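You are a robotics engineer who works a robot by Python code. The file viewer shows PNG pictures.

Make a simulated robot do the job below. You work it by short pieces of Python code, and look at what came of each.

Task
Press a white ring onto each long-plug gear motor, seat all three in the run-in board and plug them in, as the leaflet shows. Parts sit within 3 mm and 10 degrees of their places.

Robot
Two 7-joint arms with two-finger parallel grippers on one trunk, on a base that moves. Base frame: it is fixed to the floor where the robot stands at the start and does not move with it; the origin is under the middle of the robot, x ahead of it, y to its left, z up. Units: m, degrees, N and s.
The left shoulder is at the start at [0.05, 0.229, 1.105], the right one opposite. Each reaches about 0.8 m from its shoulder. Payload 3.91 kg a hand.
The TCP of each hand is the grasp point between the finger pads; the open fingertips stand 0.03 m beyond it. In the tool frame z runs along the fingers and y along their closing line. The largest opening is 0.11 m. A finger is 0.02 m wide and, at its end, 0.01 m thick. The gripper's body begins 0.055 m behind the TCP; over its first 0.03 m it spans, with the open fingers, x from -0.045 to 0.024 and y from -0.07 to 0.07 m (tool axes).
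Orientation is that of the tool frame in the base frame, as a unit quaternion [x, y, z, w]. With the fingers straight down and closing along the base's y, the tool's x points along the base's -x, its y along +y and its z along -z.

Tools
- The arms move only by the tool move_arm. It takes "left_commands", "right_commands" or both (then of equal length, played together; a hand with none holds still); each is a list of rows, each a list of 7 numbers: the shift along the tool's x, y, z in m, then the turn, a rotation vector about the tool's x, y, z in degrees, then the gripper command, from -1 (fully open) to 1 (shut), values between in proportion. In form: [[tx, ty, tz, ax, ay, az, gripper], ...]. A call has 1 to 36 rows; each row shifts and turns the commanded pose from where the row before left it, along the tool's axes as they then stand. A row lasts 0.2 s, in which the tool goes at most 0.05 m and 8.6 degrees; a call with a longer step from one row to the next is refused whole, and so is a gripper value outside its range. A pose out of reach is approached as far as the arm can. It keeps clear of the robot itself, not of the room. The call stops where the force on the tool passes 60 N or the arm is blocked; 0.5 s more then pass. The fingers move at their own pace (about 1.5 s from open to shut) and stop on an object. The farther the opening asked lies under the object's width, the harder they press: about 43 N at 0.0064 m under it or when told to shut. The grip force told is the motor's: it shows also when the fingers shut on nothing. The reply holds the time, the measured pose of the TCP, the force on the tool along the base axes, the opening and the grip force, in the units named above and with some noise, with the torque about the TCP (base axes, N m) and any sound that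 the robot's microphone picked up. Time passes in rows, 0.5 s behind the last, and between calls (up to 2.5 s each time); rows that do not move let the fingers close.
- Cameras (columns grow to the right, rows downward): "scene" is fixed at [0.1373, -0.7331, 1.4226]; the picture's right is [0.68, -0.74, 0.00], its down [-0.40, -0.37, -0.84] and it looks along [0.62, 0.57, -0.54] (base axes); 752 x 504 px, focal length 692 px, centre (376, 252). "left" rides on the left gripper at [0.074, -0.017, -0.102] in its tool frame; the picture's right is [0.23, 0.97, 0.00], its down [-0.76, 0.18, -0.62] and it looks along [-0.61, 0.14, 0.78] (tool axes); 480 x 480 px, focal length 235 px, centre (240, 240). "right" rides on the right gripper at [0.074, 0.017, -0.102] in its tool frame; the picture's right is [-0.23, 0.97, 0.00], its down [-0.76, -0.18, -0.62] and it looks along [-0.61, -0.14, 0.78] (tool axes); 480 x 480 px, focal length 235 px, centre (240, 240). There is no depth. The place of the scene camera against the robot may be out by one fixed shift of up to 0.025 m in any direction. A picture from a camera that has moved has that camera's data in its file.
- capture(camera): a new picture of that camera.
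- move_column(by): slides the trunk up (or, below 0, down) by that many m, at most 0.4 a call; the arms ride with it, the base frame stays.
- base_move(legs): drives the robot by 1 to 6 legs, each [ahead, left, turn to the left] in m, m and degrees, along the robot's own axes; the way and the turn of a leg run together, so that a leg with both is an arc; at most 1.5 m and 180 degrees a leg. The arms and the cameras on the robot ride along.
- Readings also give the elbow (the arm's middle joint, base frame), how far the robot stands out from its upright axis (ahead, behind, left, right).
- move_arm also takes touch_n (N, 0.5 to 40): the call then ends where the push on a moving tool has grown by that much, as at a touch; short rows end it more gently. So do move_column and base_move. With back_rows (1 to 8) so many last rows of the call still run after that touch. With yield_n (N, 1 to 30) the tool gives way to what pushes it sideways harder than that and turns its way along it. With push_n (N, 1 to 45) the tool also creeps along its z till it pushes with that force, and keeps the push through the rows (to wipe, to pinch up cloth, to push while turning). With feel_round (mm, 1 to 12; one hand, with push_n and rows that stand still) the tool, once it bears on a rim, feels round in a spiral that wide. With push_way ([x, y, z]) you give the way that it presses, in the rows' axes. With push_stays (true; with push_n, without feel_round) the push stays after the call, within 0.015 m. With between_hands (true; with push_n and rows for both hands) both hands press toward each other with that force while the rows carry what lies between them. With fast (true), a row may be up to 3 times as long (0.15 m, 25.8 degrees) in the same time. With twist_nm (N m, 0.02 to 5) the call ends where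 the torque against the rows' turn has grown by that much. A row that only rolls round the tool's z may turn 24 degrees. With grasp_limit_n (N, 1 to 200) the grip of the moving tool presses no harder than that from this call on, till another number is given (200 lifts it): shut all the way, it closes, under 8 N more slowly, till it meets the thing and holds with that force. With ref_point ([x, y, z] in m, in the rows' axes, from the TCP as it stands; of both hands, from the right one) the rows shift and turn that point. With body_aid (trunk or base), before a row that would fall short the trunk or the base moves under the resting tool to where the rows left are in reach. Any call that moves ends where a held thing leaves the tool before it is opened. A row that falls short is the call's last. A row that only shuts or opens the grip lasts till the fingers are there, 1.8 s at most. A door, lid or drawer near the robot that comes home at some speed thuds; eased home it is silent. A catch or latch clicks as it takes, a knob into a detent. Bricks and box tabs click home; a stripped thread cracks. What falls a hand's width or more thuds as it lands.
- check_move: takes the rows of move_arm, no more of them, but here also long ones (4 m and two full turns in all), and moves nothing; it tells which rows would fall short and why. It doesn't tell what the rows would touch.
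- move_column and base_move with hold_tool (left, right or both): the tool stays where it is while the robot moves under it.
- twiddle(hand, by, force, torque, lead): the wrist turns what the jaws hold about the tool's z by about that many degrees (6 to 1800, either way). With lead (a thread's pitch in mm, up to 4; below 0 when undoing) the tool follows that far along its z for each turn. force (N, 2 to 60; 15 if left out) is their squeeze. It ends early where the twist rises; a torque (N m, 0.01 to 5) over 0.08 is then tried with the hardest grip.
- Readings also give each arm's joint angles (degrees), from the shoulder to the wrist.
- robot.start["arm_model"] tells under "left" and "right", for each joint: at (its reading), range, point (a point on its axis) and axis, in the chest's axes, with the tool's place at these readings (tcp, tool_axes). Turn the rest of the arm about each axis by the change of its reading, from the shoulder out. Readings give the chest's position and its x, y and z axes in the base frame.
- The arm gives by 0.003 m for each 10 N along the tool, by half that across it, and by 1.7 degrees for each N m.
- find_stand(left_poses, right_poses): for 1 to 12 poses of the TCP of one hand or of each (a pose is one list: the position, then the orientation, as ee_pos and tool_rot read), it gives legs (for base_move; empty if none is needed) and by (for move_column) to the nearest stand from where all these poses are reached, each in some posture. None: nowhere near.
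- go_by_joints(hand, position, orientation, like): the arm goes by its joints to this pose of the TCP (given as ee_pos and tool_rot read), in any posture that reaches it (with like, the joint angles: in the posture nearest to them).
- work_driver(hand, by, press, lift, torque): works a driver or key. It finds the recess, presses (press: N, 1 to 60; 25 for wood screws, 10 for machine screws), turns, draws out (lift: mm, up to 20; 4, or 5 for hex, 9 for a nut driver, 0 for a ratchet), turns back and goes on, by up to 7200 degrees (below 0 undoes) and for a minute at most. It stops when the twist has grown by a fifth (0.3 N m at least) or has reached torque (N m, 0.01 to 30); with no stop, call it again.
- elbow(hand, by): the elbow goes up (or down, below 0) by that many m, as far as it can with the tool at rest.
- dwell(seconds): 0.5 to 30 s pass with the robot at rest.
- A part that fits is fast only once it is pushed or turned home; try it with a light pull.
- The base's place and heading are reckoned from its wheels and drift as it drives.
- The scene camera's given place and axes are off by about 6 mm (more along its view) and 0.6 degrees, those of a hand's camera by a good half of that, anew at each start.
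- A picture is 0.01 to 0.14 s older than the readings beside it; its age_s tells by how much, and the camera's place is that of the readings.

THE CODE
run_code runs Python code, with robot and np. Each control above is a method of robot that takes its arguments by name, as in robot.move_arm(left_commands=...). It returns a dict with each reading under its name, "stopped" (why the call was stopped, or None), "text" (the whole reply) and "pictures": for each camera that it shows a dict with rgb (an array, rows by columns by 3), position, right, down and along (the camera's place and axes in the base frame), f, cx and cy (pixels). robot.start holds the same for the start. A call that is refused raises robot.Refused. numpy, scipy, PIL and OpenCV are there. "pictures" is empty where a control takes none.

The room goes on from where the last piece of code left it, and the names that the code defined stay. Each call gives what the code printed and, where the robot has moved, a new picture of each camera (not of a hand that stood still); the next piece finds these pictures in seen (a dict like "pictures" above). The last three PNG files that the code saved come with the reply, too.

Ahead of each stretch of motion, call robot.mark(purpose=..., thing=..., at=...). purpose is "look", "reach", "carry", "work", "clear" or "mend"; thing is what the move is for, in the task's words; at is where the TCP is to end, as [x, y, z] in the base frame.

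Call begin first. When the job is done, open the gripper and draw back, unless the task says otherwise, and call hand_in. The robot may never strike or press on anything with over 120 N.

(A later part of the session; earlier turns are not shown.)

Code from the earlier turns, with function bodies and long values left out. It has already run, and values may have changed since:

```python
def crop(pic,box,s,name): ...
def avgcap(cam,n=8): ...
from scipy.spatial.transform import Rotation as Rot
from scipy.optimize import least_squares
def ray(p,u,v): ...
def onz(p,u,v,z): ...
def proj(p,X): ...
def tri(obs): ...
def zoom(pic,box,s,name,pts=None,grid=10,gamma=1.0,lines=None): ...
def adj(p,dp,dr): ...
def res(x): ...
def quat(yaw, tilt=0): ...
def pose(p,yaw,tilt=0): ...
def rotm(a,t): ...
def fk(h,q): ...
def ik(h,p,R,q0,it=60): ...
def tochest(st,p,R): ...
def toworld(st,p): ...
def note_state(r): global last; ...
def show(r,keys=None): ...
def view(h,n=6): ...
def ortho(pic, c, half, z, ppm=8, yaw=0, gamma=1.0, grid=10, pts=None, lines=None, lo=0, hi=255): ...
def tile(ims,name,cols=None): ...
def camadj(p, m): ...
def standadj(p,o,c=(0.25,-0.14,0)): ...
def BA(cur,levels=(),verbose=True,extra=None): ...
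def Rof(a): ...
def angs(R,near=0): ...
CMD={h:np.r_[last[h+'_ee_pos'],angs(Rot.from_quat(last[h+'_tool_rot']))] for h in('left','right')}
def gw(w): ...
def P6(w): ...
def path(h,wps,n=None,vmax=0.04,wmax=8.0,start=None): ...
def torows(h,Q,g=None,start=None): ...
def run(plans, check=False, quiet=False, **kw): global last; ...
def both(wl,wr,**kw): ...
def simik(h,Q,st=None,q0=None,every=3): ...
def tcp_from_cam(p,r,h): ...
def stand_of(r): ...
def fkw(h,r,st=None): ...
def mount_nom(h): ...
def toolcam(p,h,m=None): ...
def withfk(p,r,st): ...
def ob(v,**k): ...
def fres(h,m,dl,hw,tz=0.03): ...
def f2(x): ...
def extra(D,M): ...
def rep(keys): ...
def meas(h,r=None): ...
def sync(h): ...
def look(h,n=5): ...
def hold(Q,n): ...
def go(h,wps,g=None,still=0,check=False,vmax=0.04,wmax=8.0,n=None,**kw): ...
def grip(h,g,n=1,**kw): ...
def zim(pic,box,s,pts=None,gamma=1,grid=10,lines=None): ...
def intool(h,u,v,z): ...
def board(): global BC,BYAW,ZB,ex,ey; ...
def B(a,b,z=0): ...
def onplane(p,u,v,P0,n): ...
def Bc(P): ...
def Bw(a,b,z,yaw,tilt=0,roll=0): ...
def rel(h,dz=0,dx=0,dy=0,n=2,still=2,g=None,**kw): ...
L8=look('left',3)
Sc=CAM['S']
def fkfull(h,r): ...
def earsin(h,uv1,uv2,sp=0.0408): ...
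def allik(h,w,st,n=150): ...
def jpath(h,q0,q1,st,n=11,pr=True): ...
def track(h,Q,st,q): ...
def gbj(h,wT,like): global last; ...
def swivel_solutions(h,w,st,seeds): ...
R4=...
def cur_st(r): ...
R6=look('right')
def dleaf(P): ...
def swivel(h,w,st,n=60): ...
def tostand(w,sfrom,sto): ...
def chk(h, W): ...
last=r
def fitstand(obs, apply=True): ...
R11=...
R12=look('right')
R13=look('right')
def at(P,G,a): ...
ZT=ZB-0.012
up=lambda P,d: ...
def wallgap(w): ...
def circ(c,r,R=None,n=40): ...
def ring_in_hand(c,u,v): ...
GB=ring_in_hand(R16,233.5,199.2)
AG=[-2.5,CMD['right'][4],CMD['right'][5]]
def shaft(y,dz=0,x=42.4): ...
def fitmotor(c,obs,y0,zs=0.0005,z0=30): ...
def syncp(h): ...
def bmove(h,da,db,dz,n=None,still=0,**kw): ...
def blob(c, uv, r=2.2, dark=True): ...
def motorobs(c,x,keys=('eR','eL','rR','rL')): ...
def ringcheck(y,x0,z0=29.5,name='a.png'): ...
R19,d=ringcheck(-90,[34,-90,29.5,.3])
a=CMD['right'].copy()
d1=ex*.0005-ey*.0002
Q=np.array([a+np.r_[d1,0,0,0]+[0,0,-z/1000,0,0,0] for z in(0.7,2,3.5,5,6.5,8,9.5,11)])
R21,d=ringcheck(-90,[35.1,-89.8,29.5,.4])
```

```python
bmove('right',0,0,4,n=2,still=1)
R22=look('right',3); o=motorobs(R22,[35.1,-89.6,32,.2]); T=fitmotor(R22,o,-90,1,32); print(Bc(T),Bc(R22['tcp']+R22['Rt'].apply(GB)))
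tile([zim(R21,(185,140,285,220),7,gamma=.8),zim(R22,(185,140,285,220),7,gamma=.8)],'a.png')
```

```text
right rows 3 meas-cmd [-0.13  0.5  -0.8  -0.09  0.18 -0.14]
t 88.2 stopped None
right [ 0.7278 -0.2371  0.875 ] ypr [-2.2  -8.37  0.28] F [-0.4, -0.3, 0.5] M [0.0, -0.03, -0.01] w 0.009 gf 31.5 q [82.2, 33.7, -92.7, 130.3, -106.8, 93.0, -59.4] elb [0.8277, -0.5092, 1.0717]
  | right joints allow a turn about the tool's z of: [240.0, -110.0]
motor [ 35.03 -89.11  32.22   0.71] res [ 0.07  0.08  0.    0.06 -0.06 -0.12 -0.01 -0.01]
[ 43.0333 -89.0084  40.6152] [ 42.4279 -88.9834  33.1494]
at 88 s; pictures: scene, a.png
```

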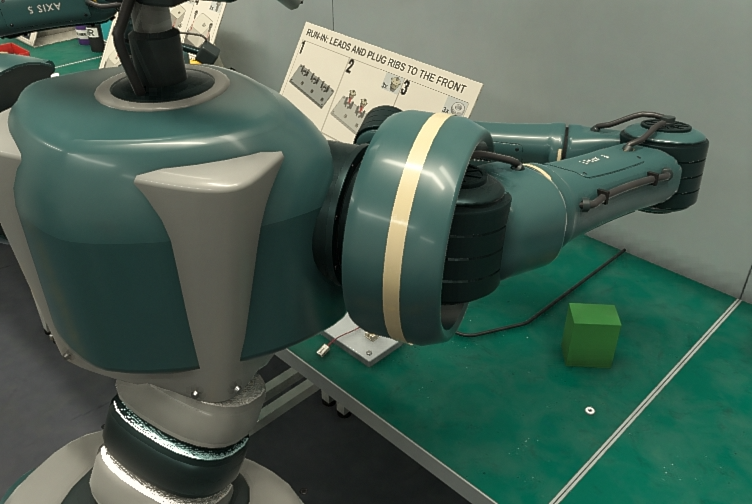

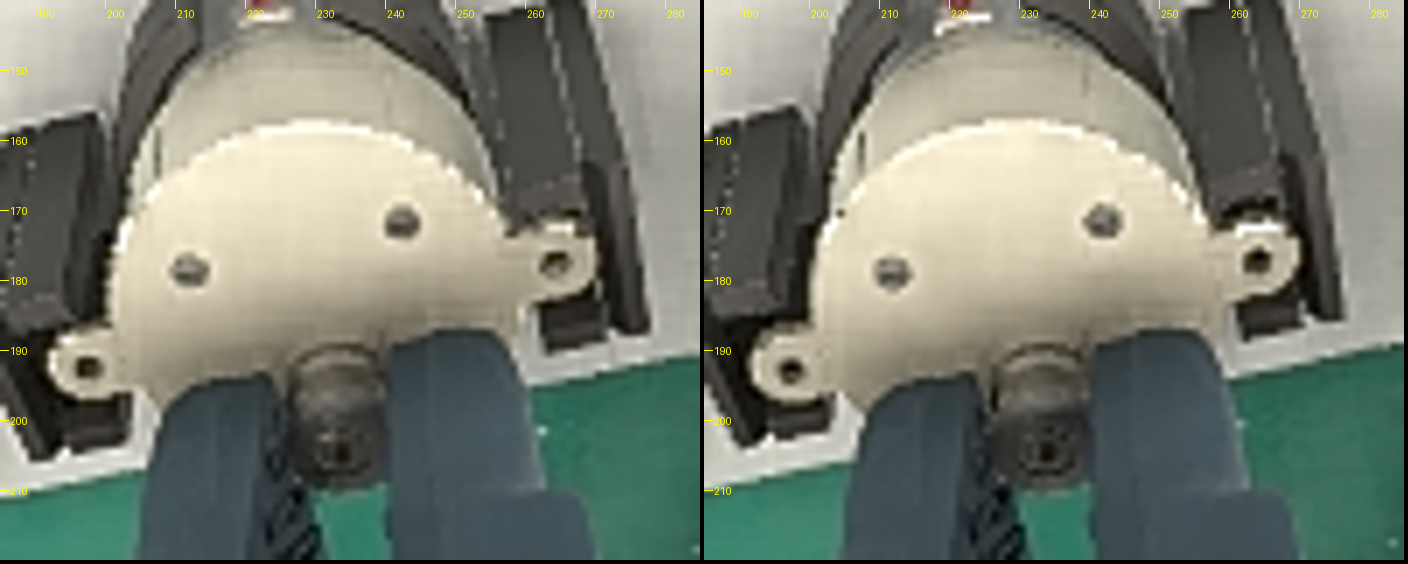

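```python
bmove('right',0,0,-7,n=3,touch_n=3); CMD['right'][3:]=AG
print(Bc(meas('right')[:3]+Rof(AG).apply(GB)))
def clearance(h,Q,every=2):
    st=cur_st(last); q=last[h+'_joint angles']; s=-1 if h=='left' else 1
    for i,w in enumerate(Q):
        q,e=ik(h,*tochest(st,w[:3],Rof(w[3:]).as_matrix()),q); pts=toworld(st,fk(h,q)[2]); R=Rof(w[3:])
        seg=pts[3]+np.linspace(0,1,30)[:,None]*(pts[5]-pts[3]); rad=np.interp(np.linspace(0,1,30),[0,.15,.35,.85,1],[.06,.05,.04,.035,.035])
        body=w[:3]+R.apply([[x,y,z] for x in(-.024,.024) for y in(-.07,0,.07) for z in(-.055,-.1)])
        if i%every==0 or i==len(Q)-1: print(i,w[:5].round(3),'forearm %.0f wrist %.0f cam %.0f body %.0f wall %.0f'%(1e3*(dleaf(seg)-rad).min(),1e3*(dleaf(pts[5])[0]-.05),1e3*(dleaf(w[:3]+R.apply([.08,s*.017,-.112]))[0]-.028),1e3*dleaf(body).min(),wallgap(w).min()),pts[3].round(3),round(e,4))
rB1=np.array([1.0417,-0.1968,ZT+.0015]); AR=[-2.5,-6,0]; GRING=np.array([0.005,0,0.029])
p=CMD['right']
WPS=[p+[0,0,.022,0,0,0],[0.80,-0.32,0.915,-2.5,-8],[0.95,-0.355,0.885,-2.5,-7],at(up(rB1,.03)+[-.016,-.09,0],GRING,AR),at(up(rB1,.016)+[-.002,0,0],GRING,AR)]
Q=path('right',WPS,vmax=.03); clearance('right',np.vstack([Q,at(rB1,GRING,AR)]))
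r=run({'right':(Q,None)},check=True)
```

```text
right rows 3 meas-cmd [ 0.05 -0.26  5.27 -0.16  0.2  -0.04]
t 89.2 stopped stopped in row 2 (right hand): the force on the tool changed by as much as was asked; the commanded pose now lies on the row's line, as far along as the tool got
right [ 0.7295 -0.2375  0.8739] ypr [-2.31 -8.26  0.17] F [-0.2, -0.8, -0.5] M [0.02, 0.0, 0.04] w 0.009 gf 31.3 q [82.1, 33.8, -92.8, 130.3, -106.9, 93.0, -59.4] elb [0.8277, -0.5092, 1.0717]
  | right joints allow a turn about the tool's z of: [240.0, -110.0]
  | stopped in row 2 (right hand): the force on the tool changed by as much as was asked; the commanded pose now lies on the row's line, as far along as the tool got
[ 42.7432 -89.8136  32.2143]
0 [ 0.73  -0.238  0.881 -2.5   -8.574] forearm 164 wrist 156 cam 191 body 102 wall 322 [ 0.827 -0.51   1.076] 0.0001
2 [ 0.747 -0.263  0.908 -2.5   -8.429] forearm 173 wrist 158 cam 192 body 98 wall 303 [ 0.821 -0.545  1.093] 0.0
4 [ 0.785 -0.309  0.914 -2.5   -8.121] forearm 161 wrist 146 cam 176 body 75 wall 264 [ 0.797 -0.605  1.099] 0.0
6 [ 0.837 -0.334  0.911 -2.5   -7.757] forearm 137 wrist 122 cam 147 body 60 wall 210 [ 0.781 -0.632  1.099] 0.0
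8 [ 0.893 -0.349  0.9   -2.5   -7.422] forearm 114 wrist 99 cam 118 body 68 wall 153 [ 0.78  -0.635  1.096] 0.0
10 [ 0.95  -0.355  0.885 -2.5   -7.004] forearm 104 wrist 89 cam 99 body 77 wall 95 [ 0.788 -0.62   1.091] 0.0
12 [ 0.999 -0.329  0.871 -2.5   -6.358] forearm 86 wrist 71 cam 72 body 89 wall 46 [ 0.81  -0.576  1.084] 0.0
14 [ 1.03  -0.281  0.859 -2.5   -6.   ] forearm 66 wrist 51 cam 46 body 109 wall 18 [ 0.826 -0.516  1.077] 0.0
16 [ 1.04  -0.224  0.849 -2.5   -6.   ] forearm 39 wrist 42 cam 40 body 117 wall 10 [ 0.83  -0.453  1.071] 0.0
18 [ 1.042 -0.197  0.846 -2.5   -6.   ] forearm 22 wrist 40 cam 40 body 117 wall 10 [ 0.827 -0.423  1.069] 0.0
19 [ 1.044 -0.197  0.83  -2.5   -6.   ] forearm 27 wrist 48 cam 50 body 126 wall 8 [ 0.826 -0.418  1.061] 0.0
every row is in reach
at 89 s; pictures: scene
```

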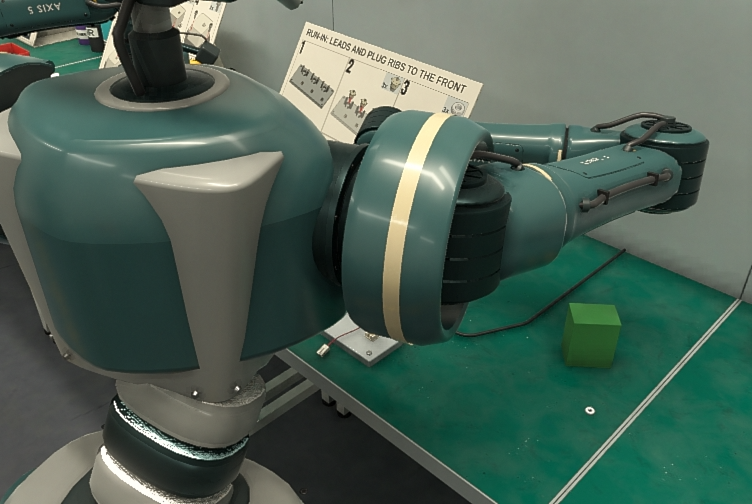

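```python
robot.mark(purpose='clear',thing='white ring',at=list(CMD['right'][:3]+[0,0,.022]))
a=CMD['right']-[0,0,.002,0,0,0]
run({'right':(np.array([a,a]),[1.0,gw(.014)])},quiet=True)
robot.mark(purpose='reach',thing='white ring',at=list(at(rB1,GRING,AR)[:3]))
Q=path('right',WPS,vmax=.028); Q=hold(Q,1); g=np.interp(np.arange(len(Q)),[2,5],[gw(.014),gw(.021)])
run({'right':(Q,g)})
R23=look('right'); print(R23['tcp'])
tile([zim(R23,(190,150,290,250),7),ortho(R23,rB1,12,ZT+.003,ppm=29,grid=2)],'a.png')
```

```text
right rows 21 meas-cmd [-0.96  0.2   0.01  0.14  0.06  0.08]
t 94.5 stopped None
right [ 1.0394 -0.1948  0.8434] ypr [-2.18 -5.97 -0.12] F [0.2, -0.3, -0.6] M [-0.02, 0.0, 0.03] w 0.0209 gf 0.0 q [81.2, 17.5, -88.1, 49.3, -100.9, 80.7, -123.7] elb [0.8243, -0.4215, 1.0659]
  | right joints allow a turn about the tool's z of: [300.0, -40.0]
[ 1.0407 -0.1967  0.846 ]
at 95 s; pictures: scene, right, a.png
```

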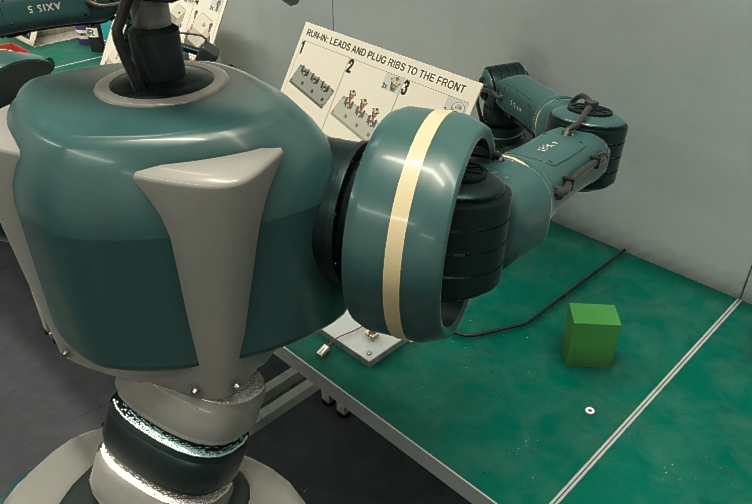

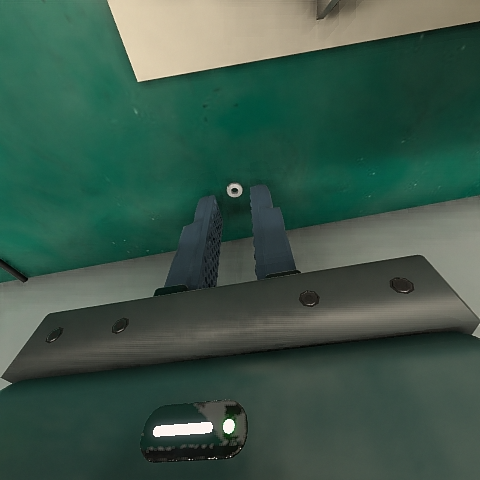

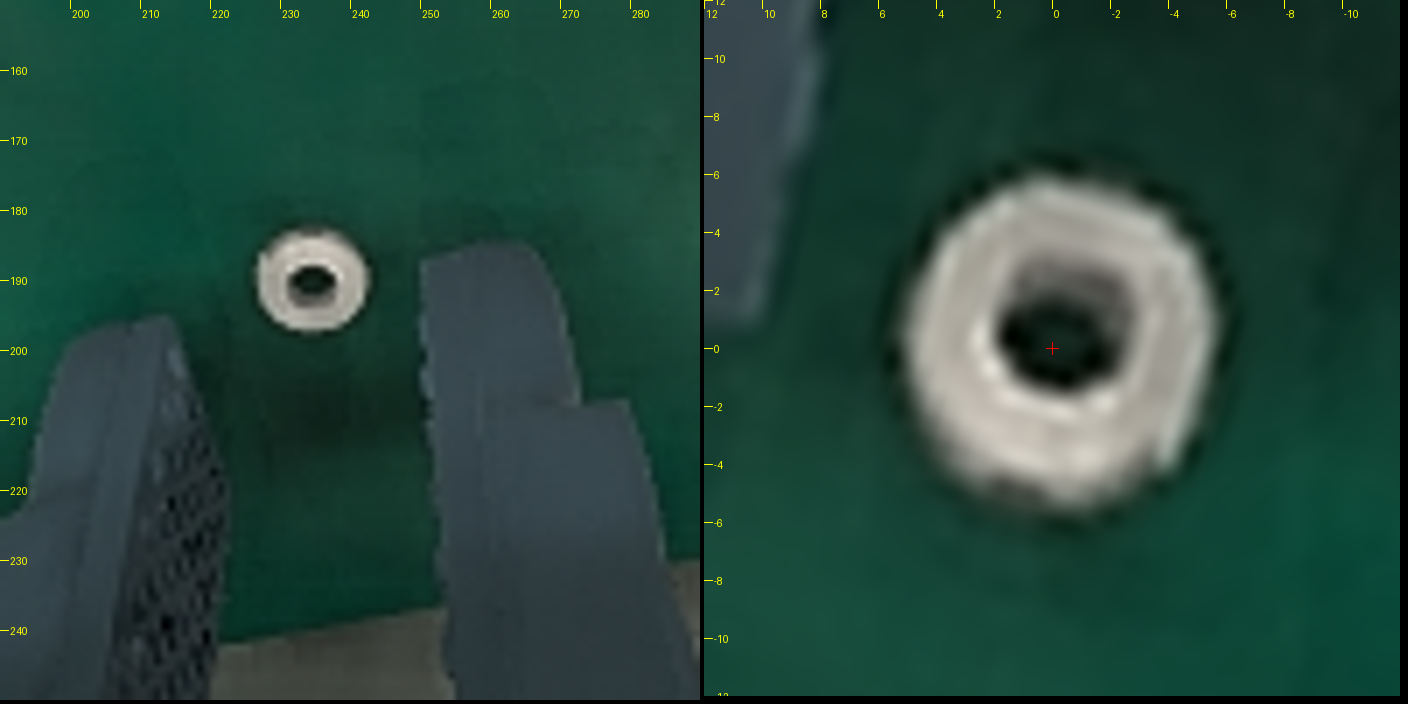

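```python
rB1=np.array([1.0417,-0.1971,ZT+.0015])
go('right',[at(up(rB1,.008),GRING,AR),at(up(rB1,.003),GRING,AR),at(up(rB1,-.004),GRING,AR)],vmax=0.003,touch_n=3); CMD['right'][3:]=AR
R24=look('right',3); cz=(R24['tcp']+R24['Rt'].apply([.0097,0,.03]))[2]; print('corner z',cz)
if last['stopped'] and cz<0.8018:
    grip('right',1.0,grasp_limit_n=35)
R25=look('right')
want=R25['tcp']+R25['Rt'].apply(GRING)+[0,0,.0015]
tile([zim(c,(195,165,275,235),10,lines=[proj(R25,circ(want,.005)),proj(R25,circ(want,.0025))]) for c in(R24,R25)],'a.png')
```

```text
right rows 9 meas-cmd [-0.5   1.4   6.42  0.14  0.03  0.01]
t 96.7 stopped stopped in row 8 (right hand): the force on the tool changed by as much as was asked; the commanded pose now lies on the row's line, as far along as the tool got
right [ 1.0406 -0.1952  0.8312] ypr [-2.18 -5.97 -0.12] F [0.5, 0.1, 0.4] M [-0.02, -0.03, 0.03] w 0.0209 gf 0.1 q [80.0, 16.4, -88.3, 46.9, -101.2, 79.2, -124.8] elb [0.8241, -0.4155, 1.061]
  | right joints allow a turn about the tool's z of: [300.0, -40.0]
  | stopped in row 8 (right hand): the force on the tool changed by as much as was asked; the commanded pose now lies on the row's line, as far along as the tool got
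corner z 0.8015474387963035
right rows 1 meas-cmd [-0.55 -1.05 -0.19  0.06  0.02  0.04]
t 97.5 stopped None
right [ 1.0405 -0.194   0.8311] ypr [-2.18 -5.97 -0.  ] F [-1.1, 0.7, 0.1] M [0.03, 0.02, 0.02] w 0.0091 gf 33.2 q [80.0, 16.7, -88.4, 47.4, -101.2, 79.2, -124.5] elb [0.8271, -0.4164, 1.0618]
  | right joints allow a turn about the tool's z of: [300.0, -40.0]
at 97 s; pictures: scene, right, a.png
```

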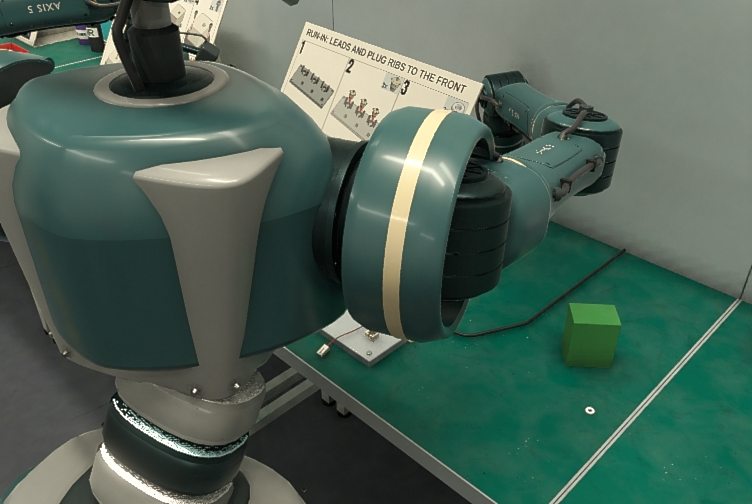

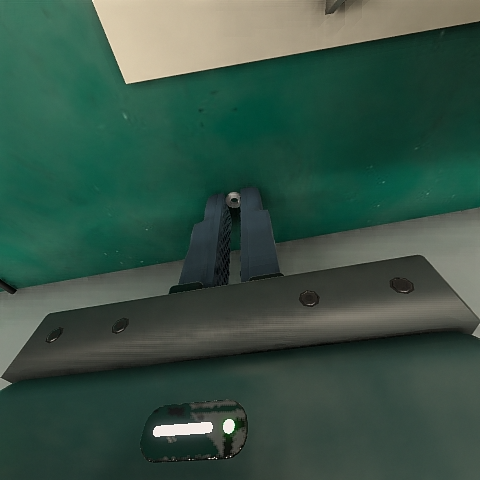

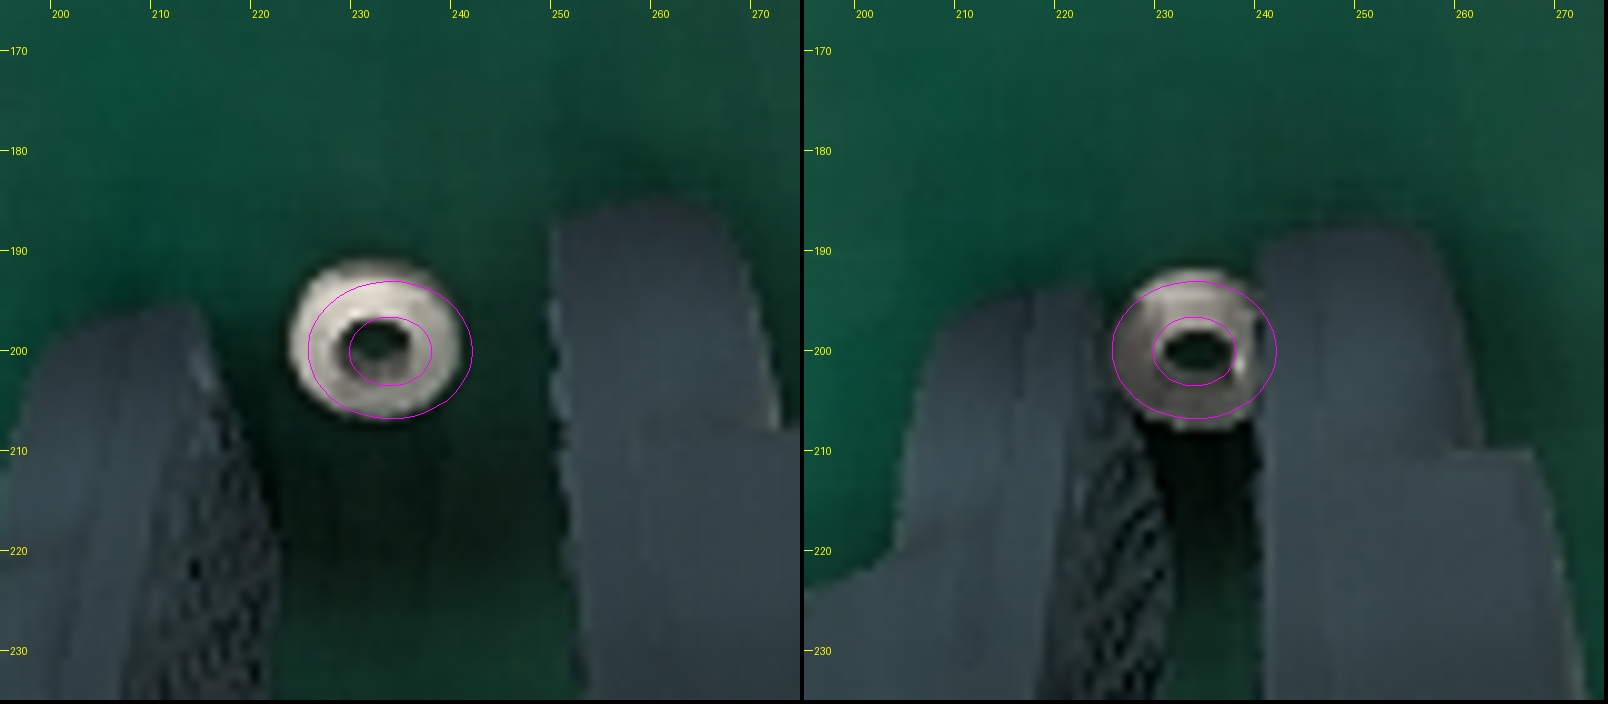

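```python
GB=ring_in_hand(R25,234.1,201.3); AG=[-2.5,-6,0]; print(GB)
o=motorobs(R21,[35,0,29.5,0]); TM=fitmotor(R21,o,0,.0004,29.4); print(Bc(TM))
p=CMD['right']
WPS=[p+[-.002,-.004,.012,0,0,0],[1.028,-0.285,0.86,*AG],[0.96,-0.355,0.885,*AG],[0.83,-0.335,0.91,*AG],[0.745,-0.25,0.92,*AG],at(up(TM,.024)+[0,-.012,0],GB,AG),at(up(TM,.012),GB,AG)]
Q=path('right',WPS,vmax=.032); Q=np.vstack([Q,at(up(TM,.009),GB,AG),at(up(TM,.007),GB,AG)]); clearance('right',Q)
r=run({'right':(Q,None)},check=True)
```

```text
[ 0.0044 -0.0002  0.0306]
motor [34.26 -0.91 29.4  -0.61] res [-0.02 -0.03  0.03 -0.02  0.03  0.01 -0.04  0.04]
[42.2603 -0.9944 37.8035]
0 [ 1.042 -0.197  0.839 -2.5   -6.   ] forearm 24 wrist 43 cam 44 body 121 wall 9 [ 0.826 -0.421  1.065] 0.0
2 [ 1.035 -0.243  0.854 -2.5   -6.   ] forearm 48 wrist 39 cam 35 body 112 wall 14 [ 0.829 -0.477  1.073] 0.0
4 [ 1.021 -0.301  0.864 -2.5   -6.   ] forearm 74 wrist 59 cam 55 body 101 wall 25 [ 0.821 -0.539  1.079] 0.0
6 [ 0.983 -0.346  0.878 -2.5   -6.   ] forearm 98 wrist 83 cam 87 body 87 wall 61 [ 0.8   -0.597  1.087] 0.0
8 [ 0.926 -0.353  0.893 -2.5   -6.   ] forearm 105 wrist 90 cam 105 body 71 wall 118 [ 0.784 -0.627  1.093] 0.0
10 [ 0.867 -0.344  0.904 -2.5   -6.   ] forearm 121 wrist 106 cam 130 body 65 wall 177 [ 0.779 -0.636  1.096] 0.0
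12 [ 0.81  -0.326  0.913 -2.5   -6.   ] forearm 146 wrist 131 cam 162 body 65 wall 236 [ 0.786 -0.625  1.097] 0.0
14 [ 0.764 -0.286  0.918 -2.5   -6.   ] forearm 164 wrist 149 cam 185 body 86 wall 283 [ 0.809 -0.578  1.096] 0.0
16 [ 0.741 -0.23   0.919 -2.5   -6.   ] forearm 165 wrist 157 cam 198 body 110 wall 309 [ 0.828 -0.51   1.093] 0.0
18 [ 0.734 -0.171  0.907 -2.5   -6.   ] forearm 140 wrist 160 cam 203 body 112 wall 319 [ 0.831 -0.447  1.086] 0.0
20 [ 0.734 -0.149  0.892 -2.5   -6.   ] forearm 128 wrist 155 cam 198 body 105 wall 320 [ 0.828 -0.426  1.078] 0.0001
22 [ 0.734 -0.149  0.887 -2.5   -6.   ] forearm 126 wrist 152 cam 195 body 103 wall 320 [ 0.828 -0.426  1.076] 0.0
every row is in reach
at 97 s; pictures: scene
```

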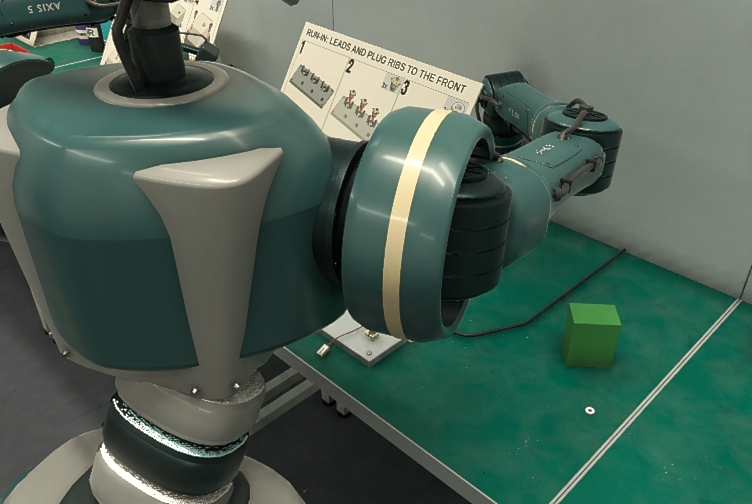

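```python
robot.mark(purpose='carry',thing='white ring',at=list(at(up(TM,-.003),GB,AG)[:3]))
run({'right':(Q,None)})
R26,d=ringcheck(0,[34.3,-.9,29.4,-.6],29.4)
```

```text
right rows 23 meas-cmd [-0.84 -0.37 -1.96  0.19  0.04  0.04]
t 102.5 stopped None
right [ 0.7318 -0.1477  0.8853] ypr [-2.18 -5.97 -0.12] F [0.6, 0.0, 0.4] M [-0.01, 0.03, 0.01] w 0.0091 gf 33.2 q [83.3, 18.2, -89.0, 113.4, -101.5, 94.4, -61.6] elb [0.8273, -0.4247, 1.0691]
  | right joints allow a turn about the tool's z of: [240.0, -110.0]
motor [33.97 -0.44 29.12 -0.71] res [-0.17  0.05  0.2  -0.04 -0.12  0.03  0.09  0.  ]
tip [41.9681 -0.5412 37.5161] ring [41.4137 -1.4219 42.8441] tip-ring [ 0.5545  0.8806 -5.328 ]
at 102 s; pictures: scene, right, a.png
```

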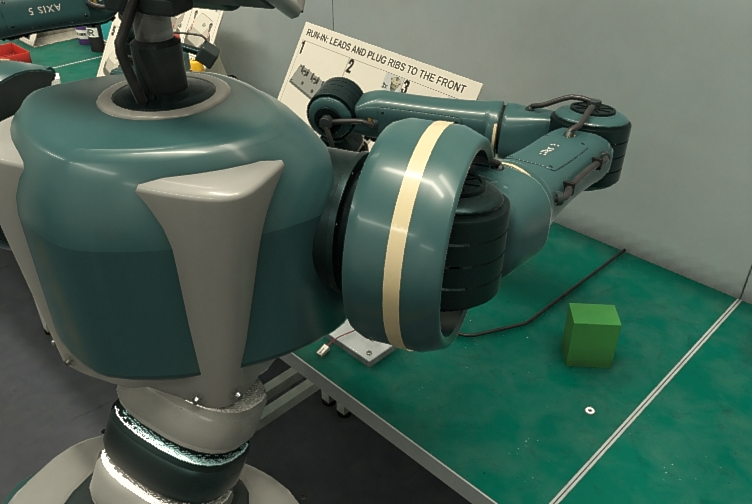

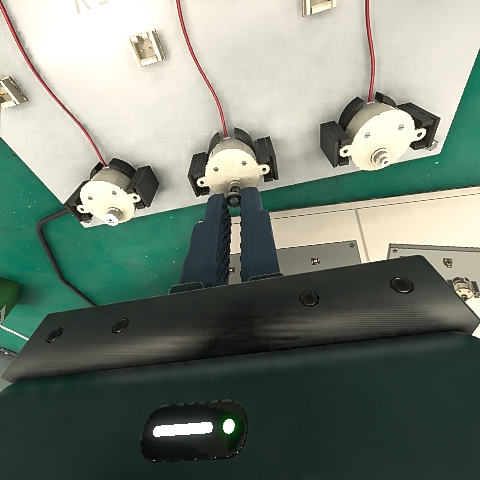

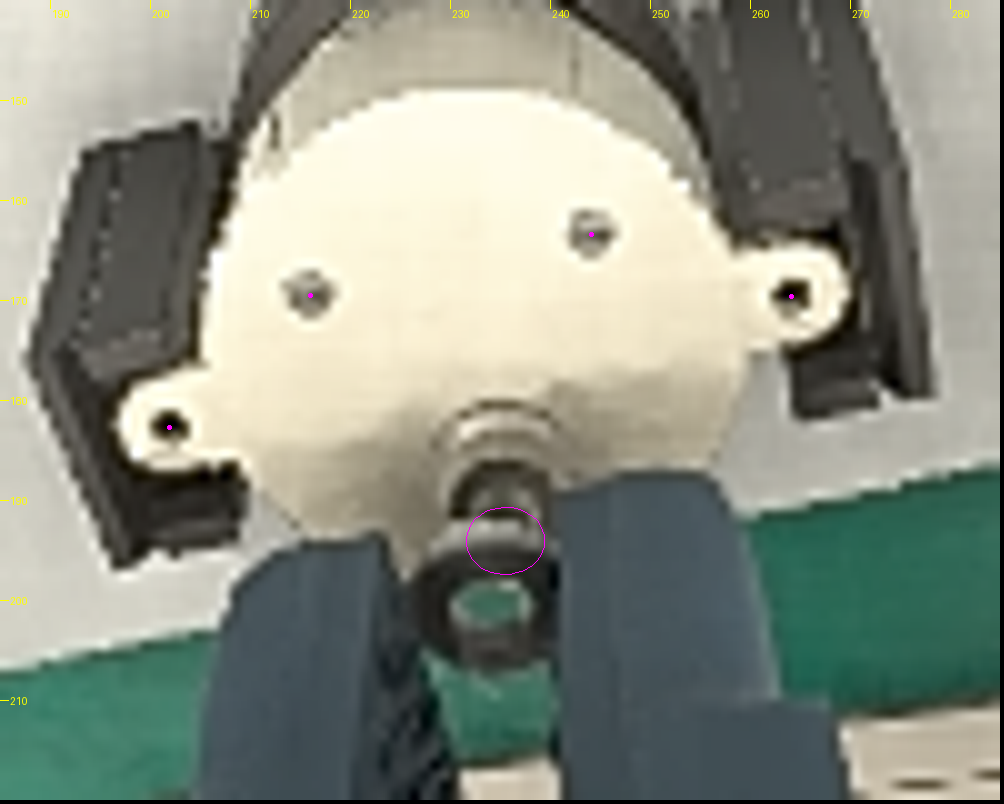

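```python
robot.mark(purpose='work',thing='white ring',at=list(R26['tcp']-[0,0,.0085]))
def pressring(da,db,gap,touch=7):
    a=CMD['right'].copy(); d1=ex*da/1000+ey*db/1000
    zs=np.r_[np.linspace(0,gap-1,3)[1:],gap-1+1.6*np.arange(1,9)]
    Q=np.array([a+np.r_[d1,0,0,0]+[0,0,-z/1000,0,0,0] for z in zs])
    r=run({'right':(Q,None)},touch_n=touch); CMD['right'][3:]=AG; return r
pressring(0.15,0.8,5.3)
R27,d=ringcheck(0,[34.1,-.5,29.2,-.7],29.2)
```

```text
right rows 10 meas-cmd [-0.68 -0.93  7.16  0.12 -0.03 -0.01]
t 104.6 stopped stopped in row 8 (right hand): the force on the tool changed by as much as was asked; the commanded pose now lies on the row's line, as far along as the tool got
right [ 0.7322 -0.1482  0.8769] ypr [-2.19 -6.08  0.12] F [1.4, 1.6, 1.3] M [0.08, 0.0, 0.0] w 0.0091 gf 33.0 q [82.6, 18.2, -89.8, 113.2, -102.6, 93.7, -61.6] elb [0.8263, -0.4256, 1.0621]
  | right joints allow a turn about the tool's z of: [240.0, -110.0]
  | heard: snap
  | stopped in row 8 (right hand): the force on the tool changed by as much as was asked; the commanded pose now lies on the row's line, as far along as the tool got
motor [34.24 -0.93 28.92 -0.73] res [-0.18  0.05  0.15 -0.06 -0.1   0.05  0.11  0.01]
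tip [42.2383 -1.0325 37.3184] ring [41.7864 -1.155  34.8644] tip-ring [0.4519 0.1224 2.454 ]
at 105 s; pictures: scene, right, a.png
```

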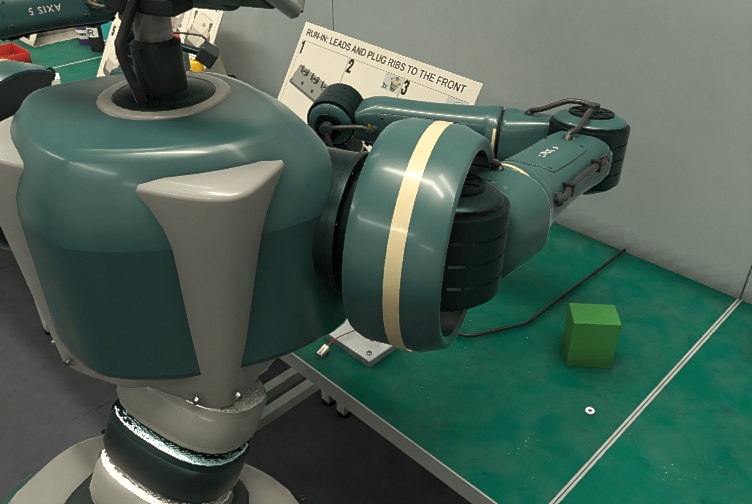

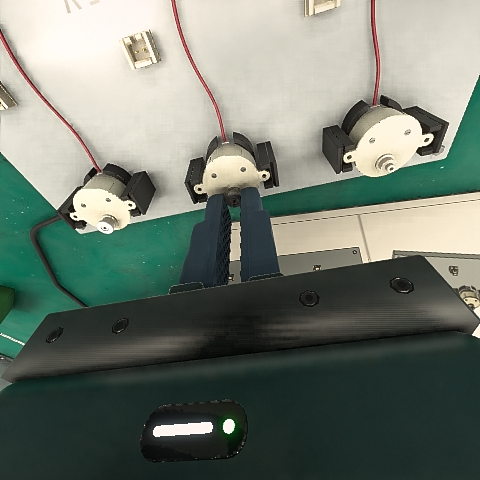

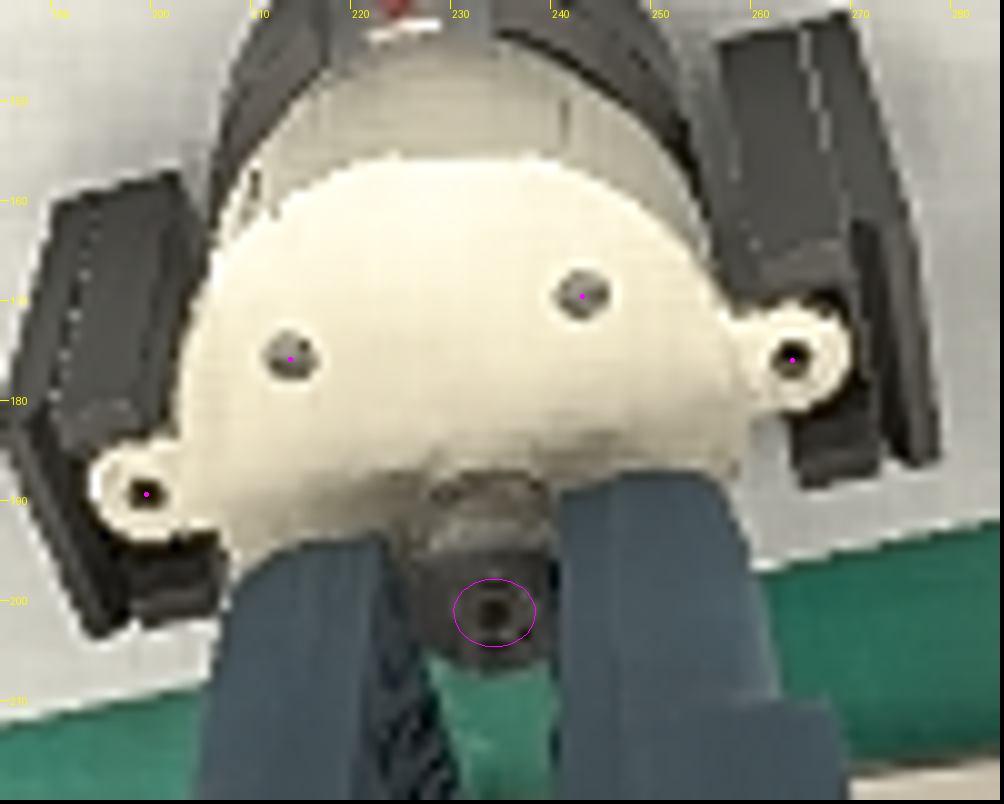

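```python
bmove('right',0,0,3.5,n=2,still=1)
R28=look('right',3); o=motorobs(R28,[34.2,-.9,31,-.7]); T=fitmotor(R28,o,0,1,31); print(Bc(T),Bc(R28['tcp']+R28['Rt'].apply(GB)),'tip-ring',Bc(T)-Bc(R28['tcp']+R28['Rt'].apply(GB)))
bmove('right',0,0,-3.5,n=2,still=1)
R29,d=ringcheck(0,[34.1,-.5,29.2,-.7],29.2,'c.png')
tile([zim(R27,(185,140,285,220),7,gamma=.8),zim(R28,(185,140,285,220),7,gamma=.8)],'a.png')
ims=[]
for c,y in((R6,-3),(R11,-3),(R13,-92),(L8,91),(R4,91)):
    uv=proj(c,B(-92,y,-6)).round().astype(int); ims.append(zim(c,(uv[0]-22,uv[1]-16,uv[0]+22,uv[1]+16),13,gamma=1.3))
uv=proj(Sc,B(-92,-92,-6)).round().astype(int); S3=view('scene',6); ims.append(zim(S3,(uv[0]-22,uv[1]-16,uv[0]+22,uv[1]+16),13))
tile(ims,'b.png',3)
```

```text
right rows 3 meas-cmd [ 0.48 -0.02 -0.28  0.07 -0.07  0.03]
t 105.4 stopped None
right [ 0.7315 -0.1484  0.8796] ypr [-2.18 -6.08  0.  ] F [0.0, 1.2, -0.6] M [0.05, 0.0, 0.02] w 0.0091 gf 32.8 q [82.9, 18.2, -89.5, 113.2, -102.2, 94.0, -61.6] elb [0.8263, -0.4242, 1.0656]
  | right joints allow a turn about the tool's z of: [240.0, -110.0]
motor [35.22 -0.77 31.26 -1.94] res [-0.22  0.04 -0.28 -0.2   0.12  0.06  0.36  0.09]
[43.2108 -1.0424 39.6622] [42.2875 -1.1689 38.0866] tip-ring [0.9233 0.1265 1.5756]
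right rows 3 meas-cmd [ 0.12  0.34  1.13  0.1  -0.02 -0.1 ]
t 106.1 stopped None
right [ 0.732  -0.1475  0.8783] ypr [-2.18 -6.08  0.  ] F [0.5, 0.8, -0.3] M [0.04, 0.03, 0.0] w 0.0091 gf 33.0 q [82.7, 18.2, -89.7, 113.2, -102.5, 93.7, -61.6] elb [0.8282, -0.4247, 1.065]
  | right joints allow a turn about the tool's z of: [240.0, -110.0]
motor [34.77 -0.6  29.24 -1.06] res [ 0.05 -0.05  0.02 -0.06 -0.04 -0.02 -0.04  0.12]
tip [42.7676 -0.7467 37.6399] ring [41.8847 -0.7583 35.9986] tip-ring [0.8829 0.0116 1.6413]
at 106 s; pictures: scene, c.png, a.png, b.png
```

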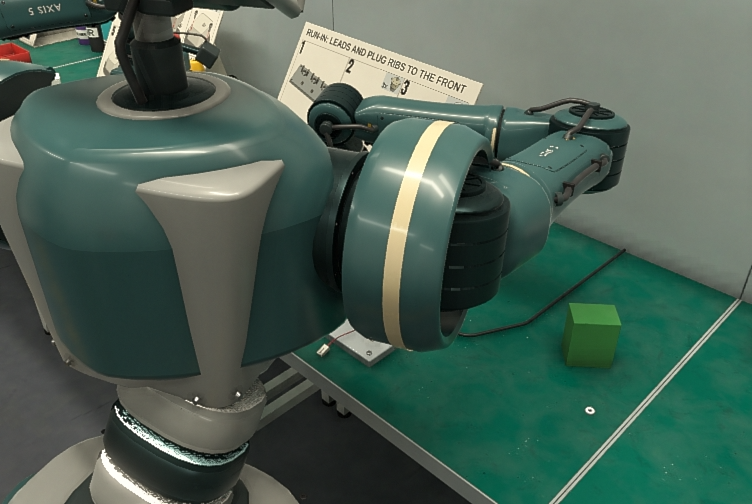

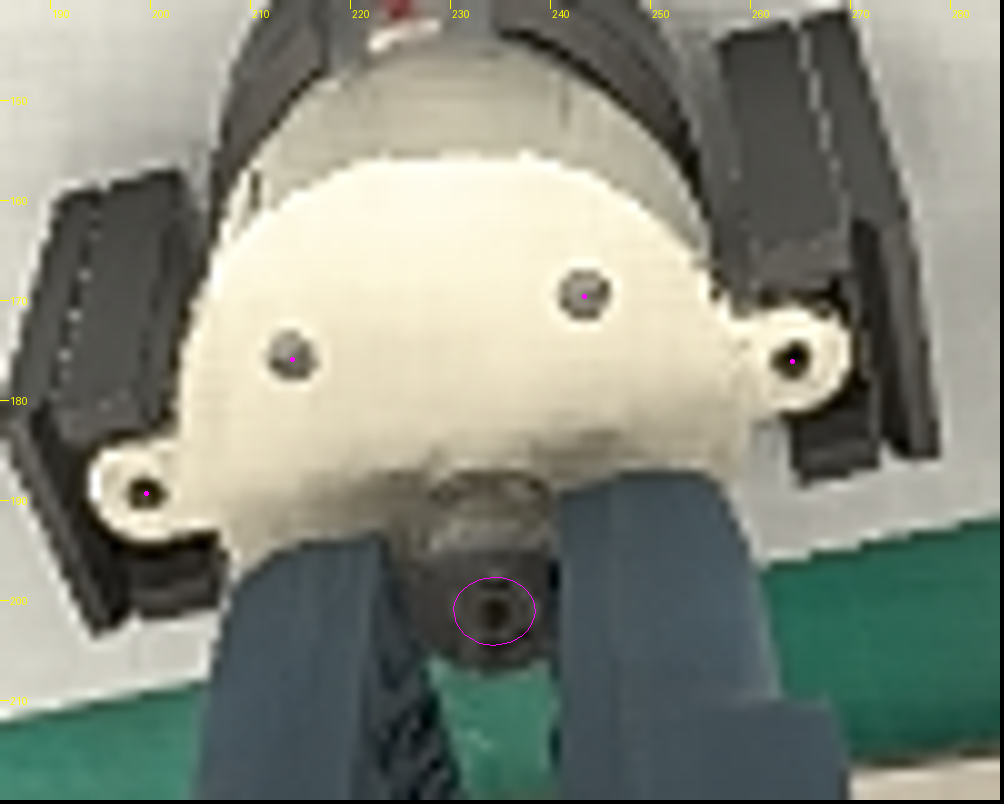

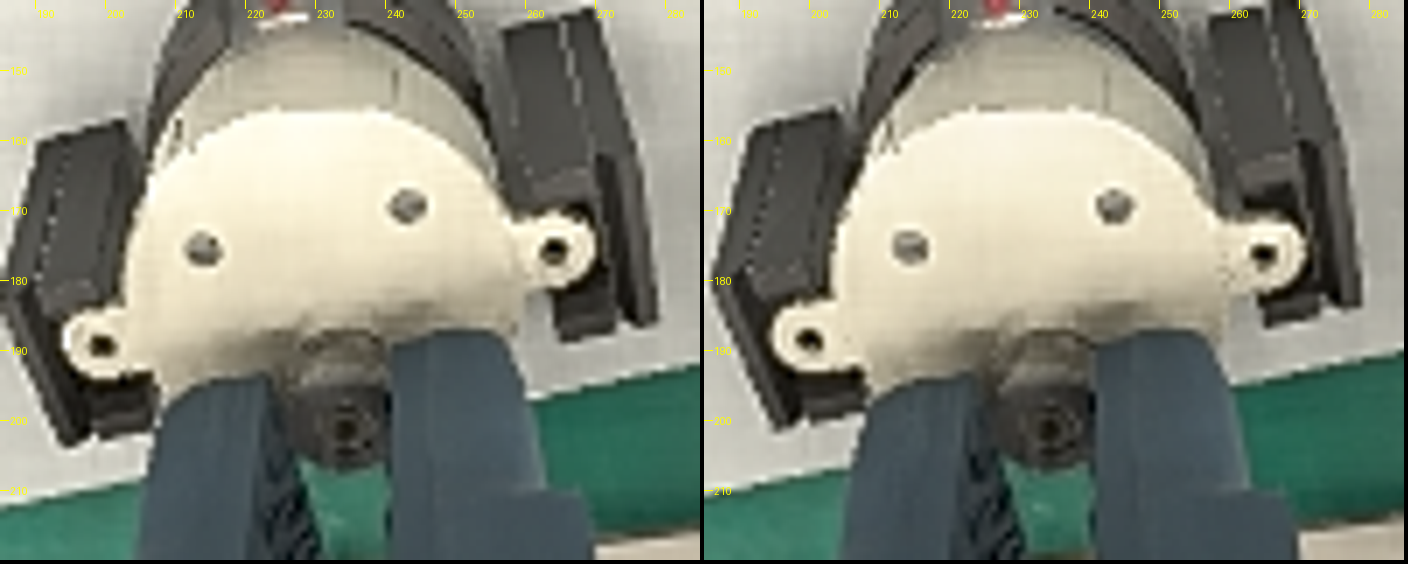

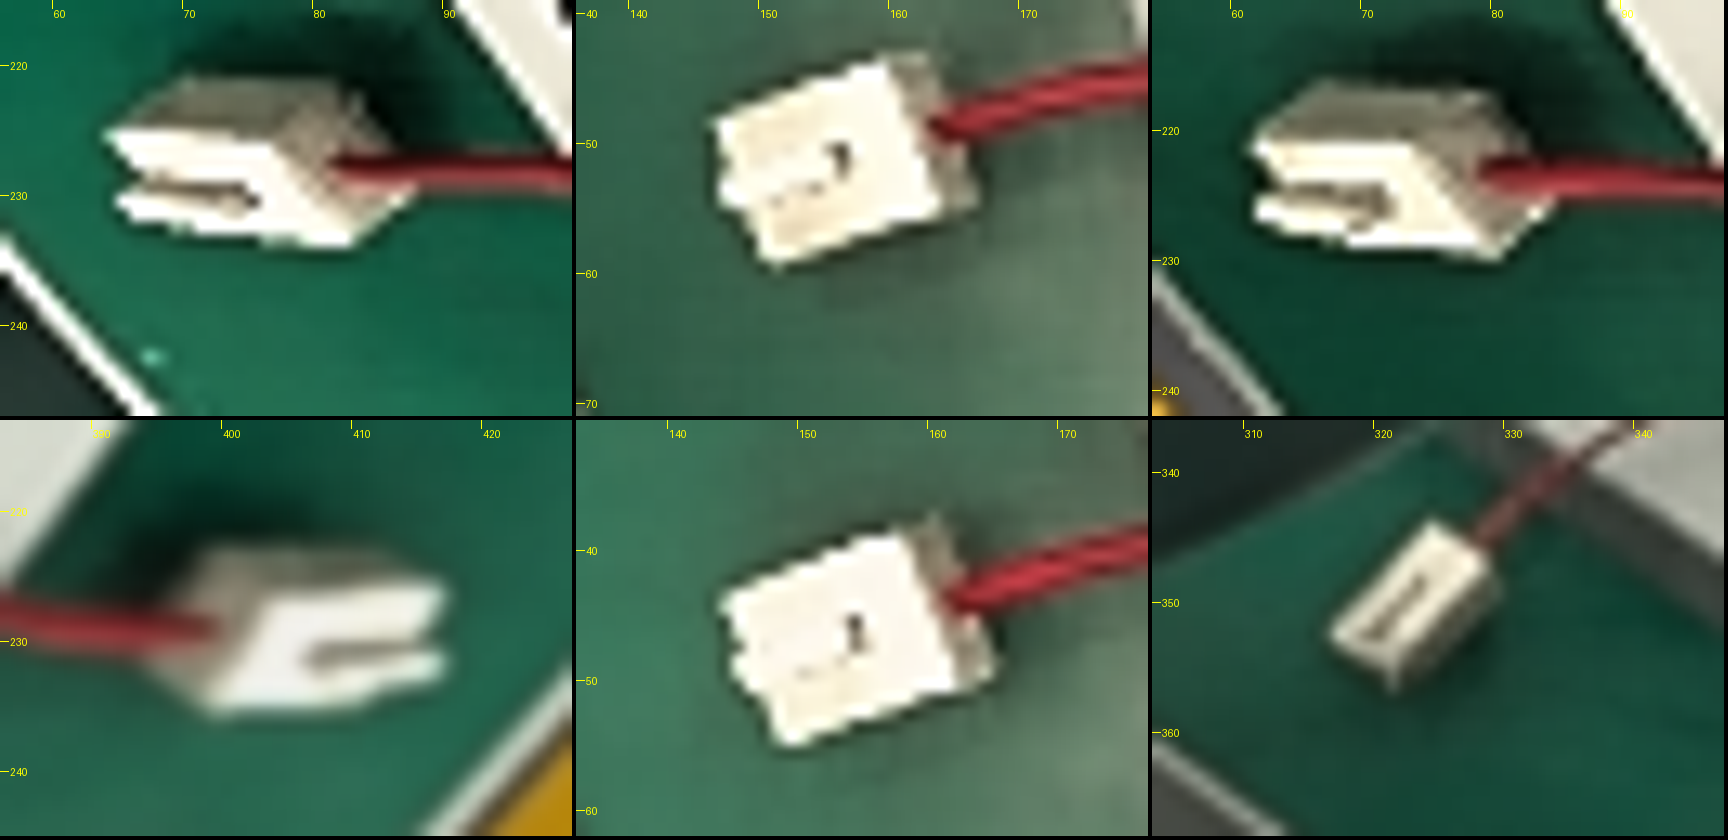

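```python
# plug frame: a from the tip toward the lead, b to the left, n toward the rib; origin at the tip face's centre
def plugR(x): return Rot.from_euler('z',BYAW+x[3],degrees=True)*Rot.from_euler('y',-x[4],degrees=True)*Rot.from_euler('x',x[5],degrees=True)
def plugP(x,k,dim): return B(*x[:3])+plugR(x).apply(np.asarray(k,float)*[dim[0],dim[1]/2,dim[2]/2]/1000)
def plugbox(x,dim):
    E=[[(0,1,1),(1,1,1),(1,-1,1),(0,-1,1),(0,1,1)],[(0,1,-1),(1,1,-1),(1,-1,-1),(0,-1,-1),(0,1,-1)]]+[[(a,b,1),(a,b,-1)] for a in(0,1) for b in(1,-1)]
    return [plugP(x,e,dim) for e in E]
oM=[(R6,(0,1,1),(64.2,225.2)),(R6,(1,1,1),(76.8,226)),(R6,(1,-1,1),(82.9,234)),(R6,(0,1,-1),(70.2,221)),(R6,(1,1,-1),(82.5,221.2)),(R6,(1,-1,-1),(88.2,229.5)),
(R11,(0,1,1),(146.5,48.5)),(R11,(1,1,1),(160,43.6)),(R11,(1,-1,1),(164.2,55.4)),(R11,(0,-1,1),(150.8,59.5)),(R11,(1,1,-1),(162.8,43)),(R11,(1,-1,-1),(166.9,54.4))]
def f(x):
    r=[(proj(c,plugP(x,k,x[6:9])+(x[9:12]/1000 if c is R11 else 0))-uv)/.35 for c,k,uv in oM]
    return np.r_[np.concatenate(r),x[9:12]/1.,(Bc(plugP(x,(0,0,-1),x[6:9]))[2]+11.7)/.5]
s=least_squares(f,[-100,-3,-9,0,15,0,16,8.5,6,0,0,0]); print(s.x.round(2),s.fun.round(1)); xM=s.x[:6]; DIM=s.x[6:9]
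ims=[]
for c,y in((R6,-3),(R11,-3),(R12,-3)):
    uv=proj(c,B(-92,y,-6)).round().astype(int); ims.append(zim(c,(uv[0]-22,uv[1]-16,uv[0]+22,uv[1]+16),13,gamma=1.3,lines=[proj(c,e) for e in plugbox(xM,DIM)]))
tile(ims,'a.png',3)
tile([ortho(c,B(-35,y),12,ZB+.007,ppm=22,yaw=BYAW,grid=2,gamma=2) for c,y in((R11,-30),(R12,-30),(R13,-30),(R27,-30),(R21,-120),(R4,60))],'b.png',3)
```

```text
[-98.5   -0.5   -9.27  -0.98  19.79   1.28  14.42   7.72   5.31  -0.44   0.05   0.05] [ 0.6  0.4 -0.8 -0.7  0.8 -0.6 -0.4  0.5 -1.1  0.8  0.8 -0.2 -0.  -0.6 -0.5  0.3 -1.2 -0.2 -0.4 -0.1  1.6  0.3  0.7  0.3 -0.4  0.   0.1 -0.1]
at 106 s; pictures: a.png, b.png
```

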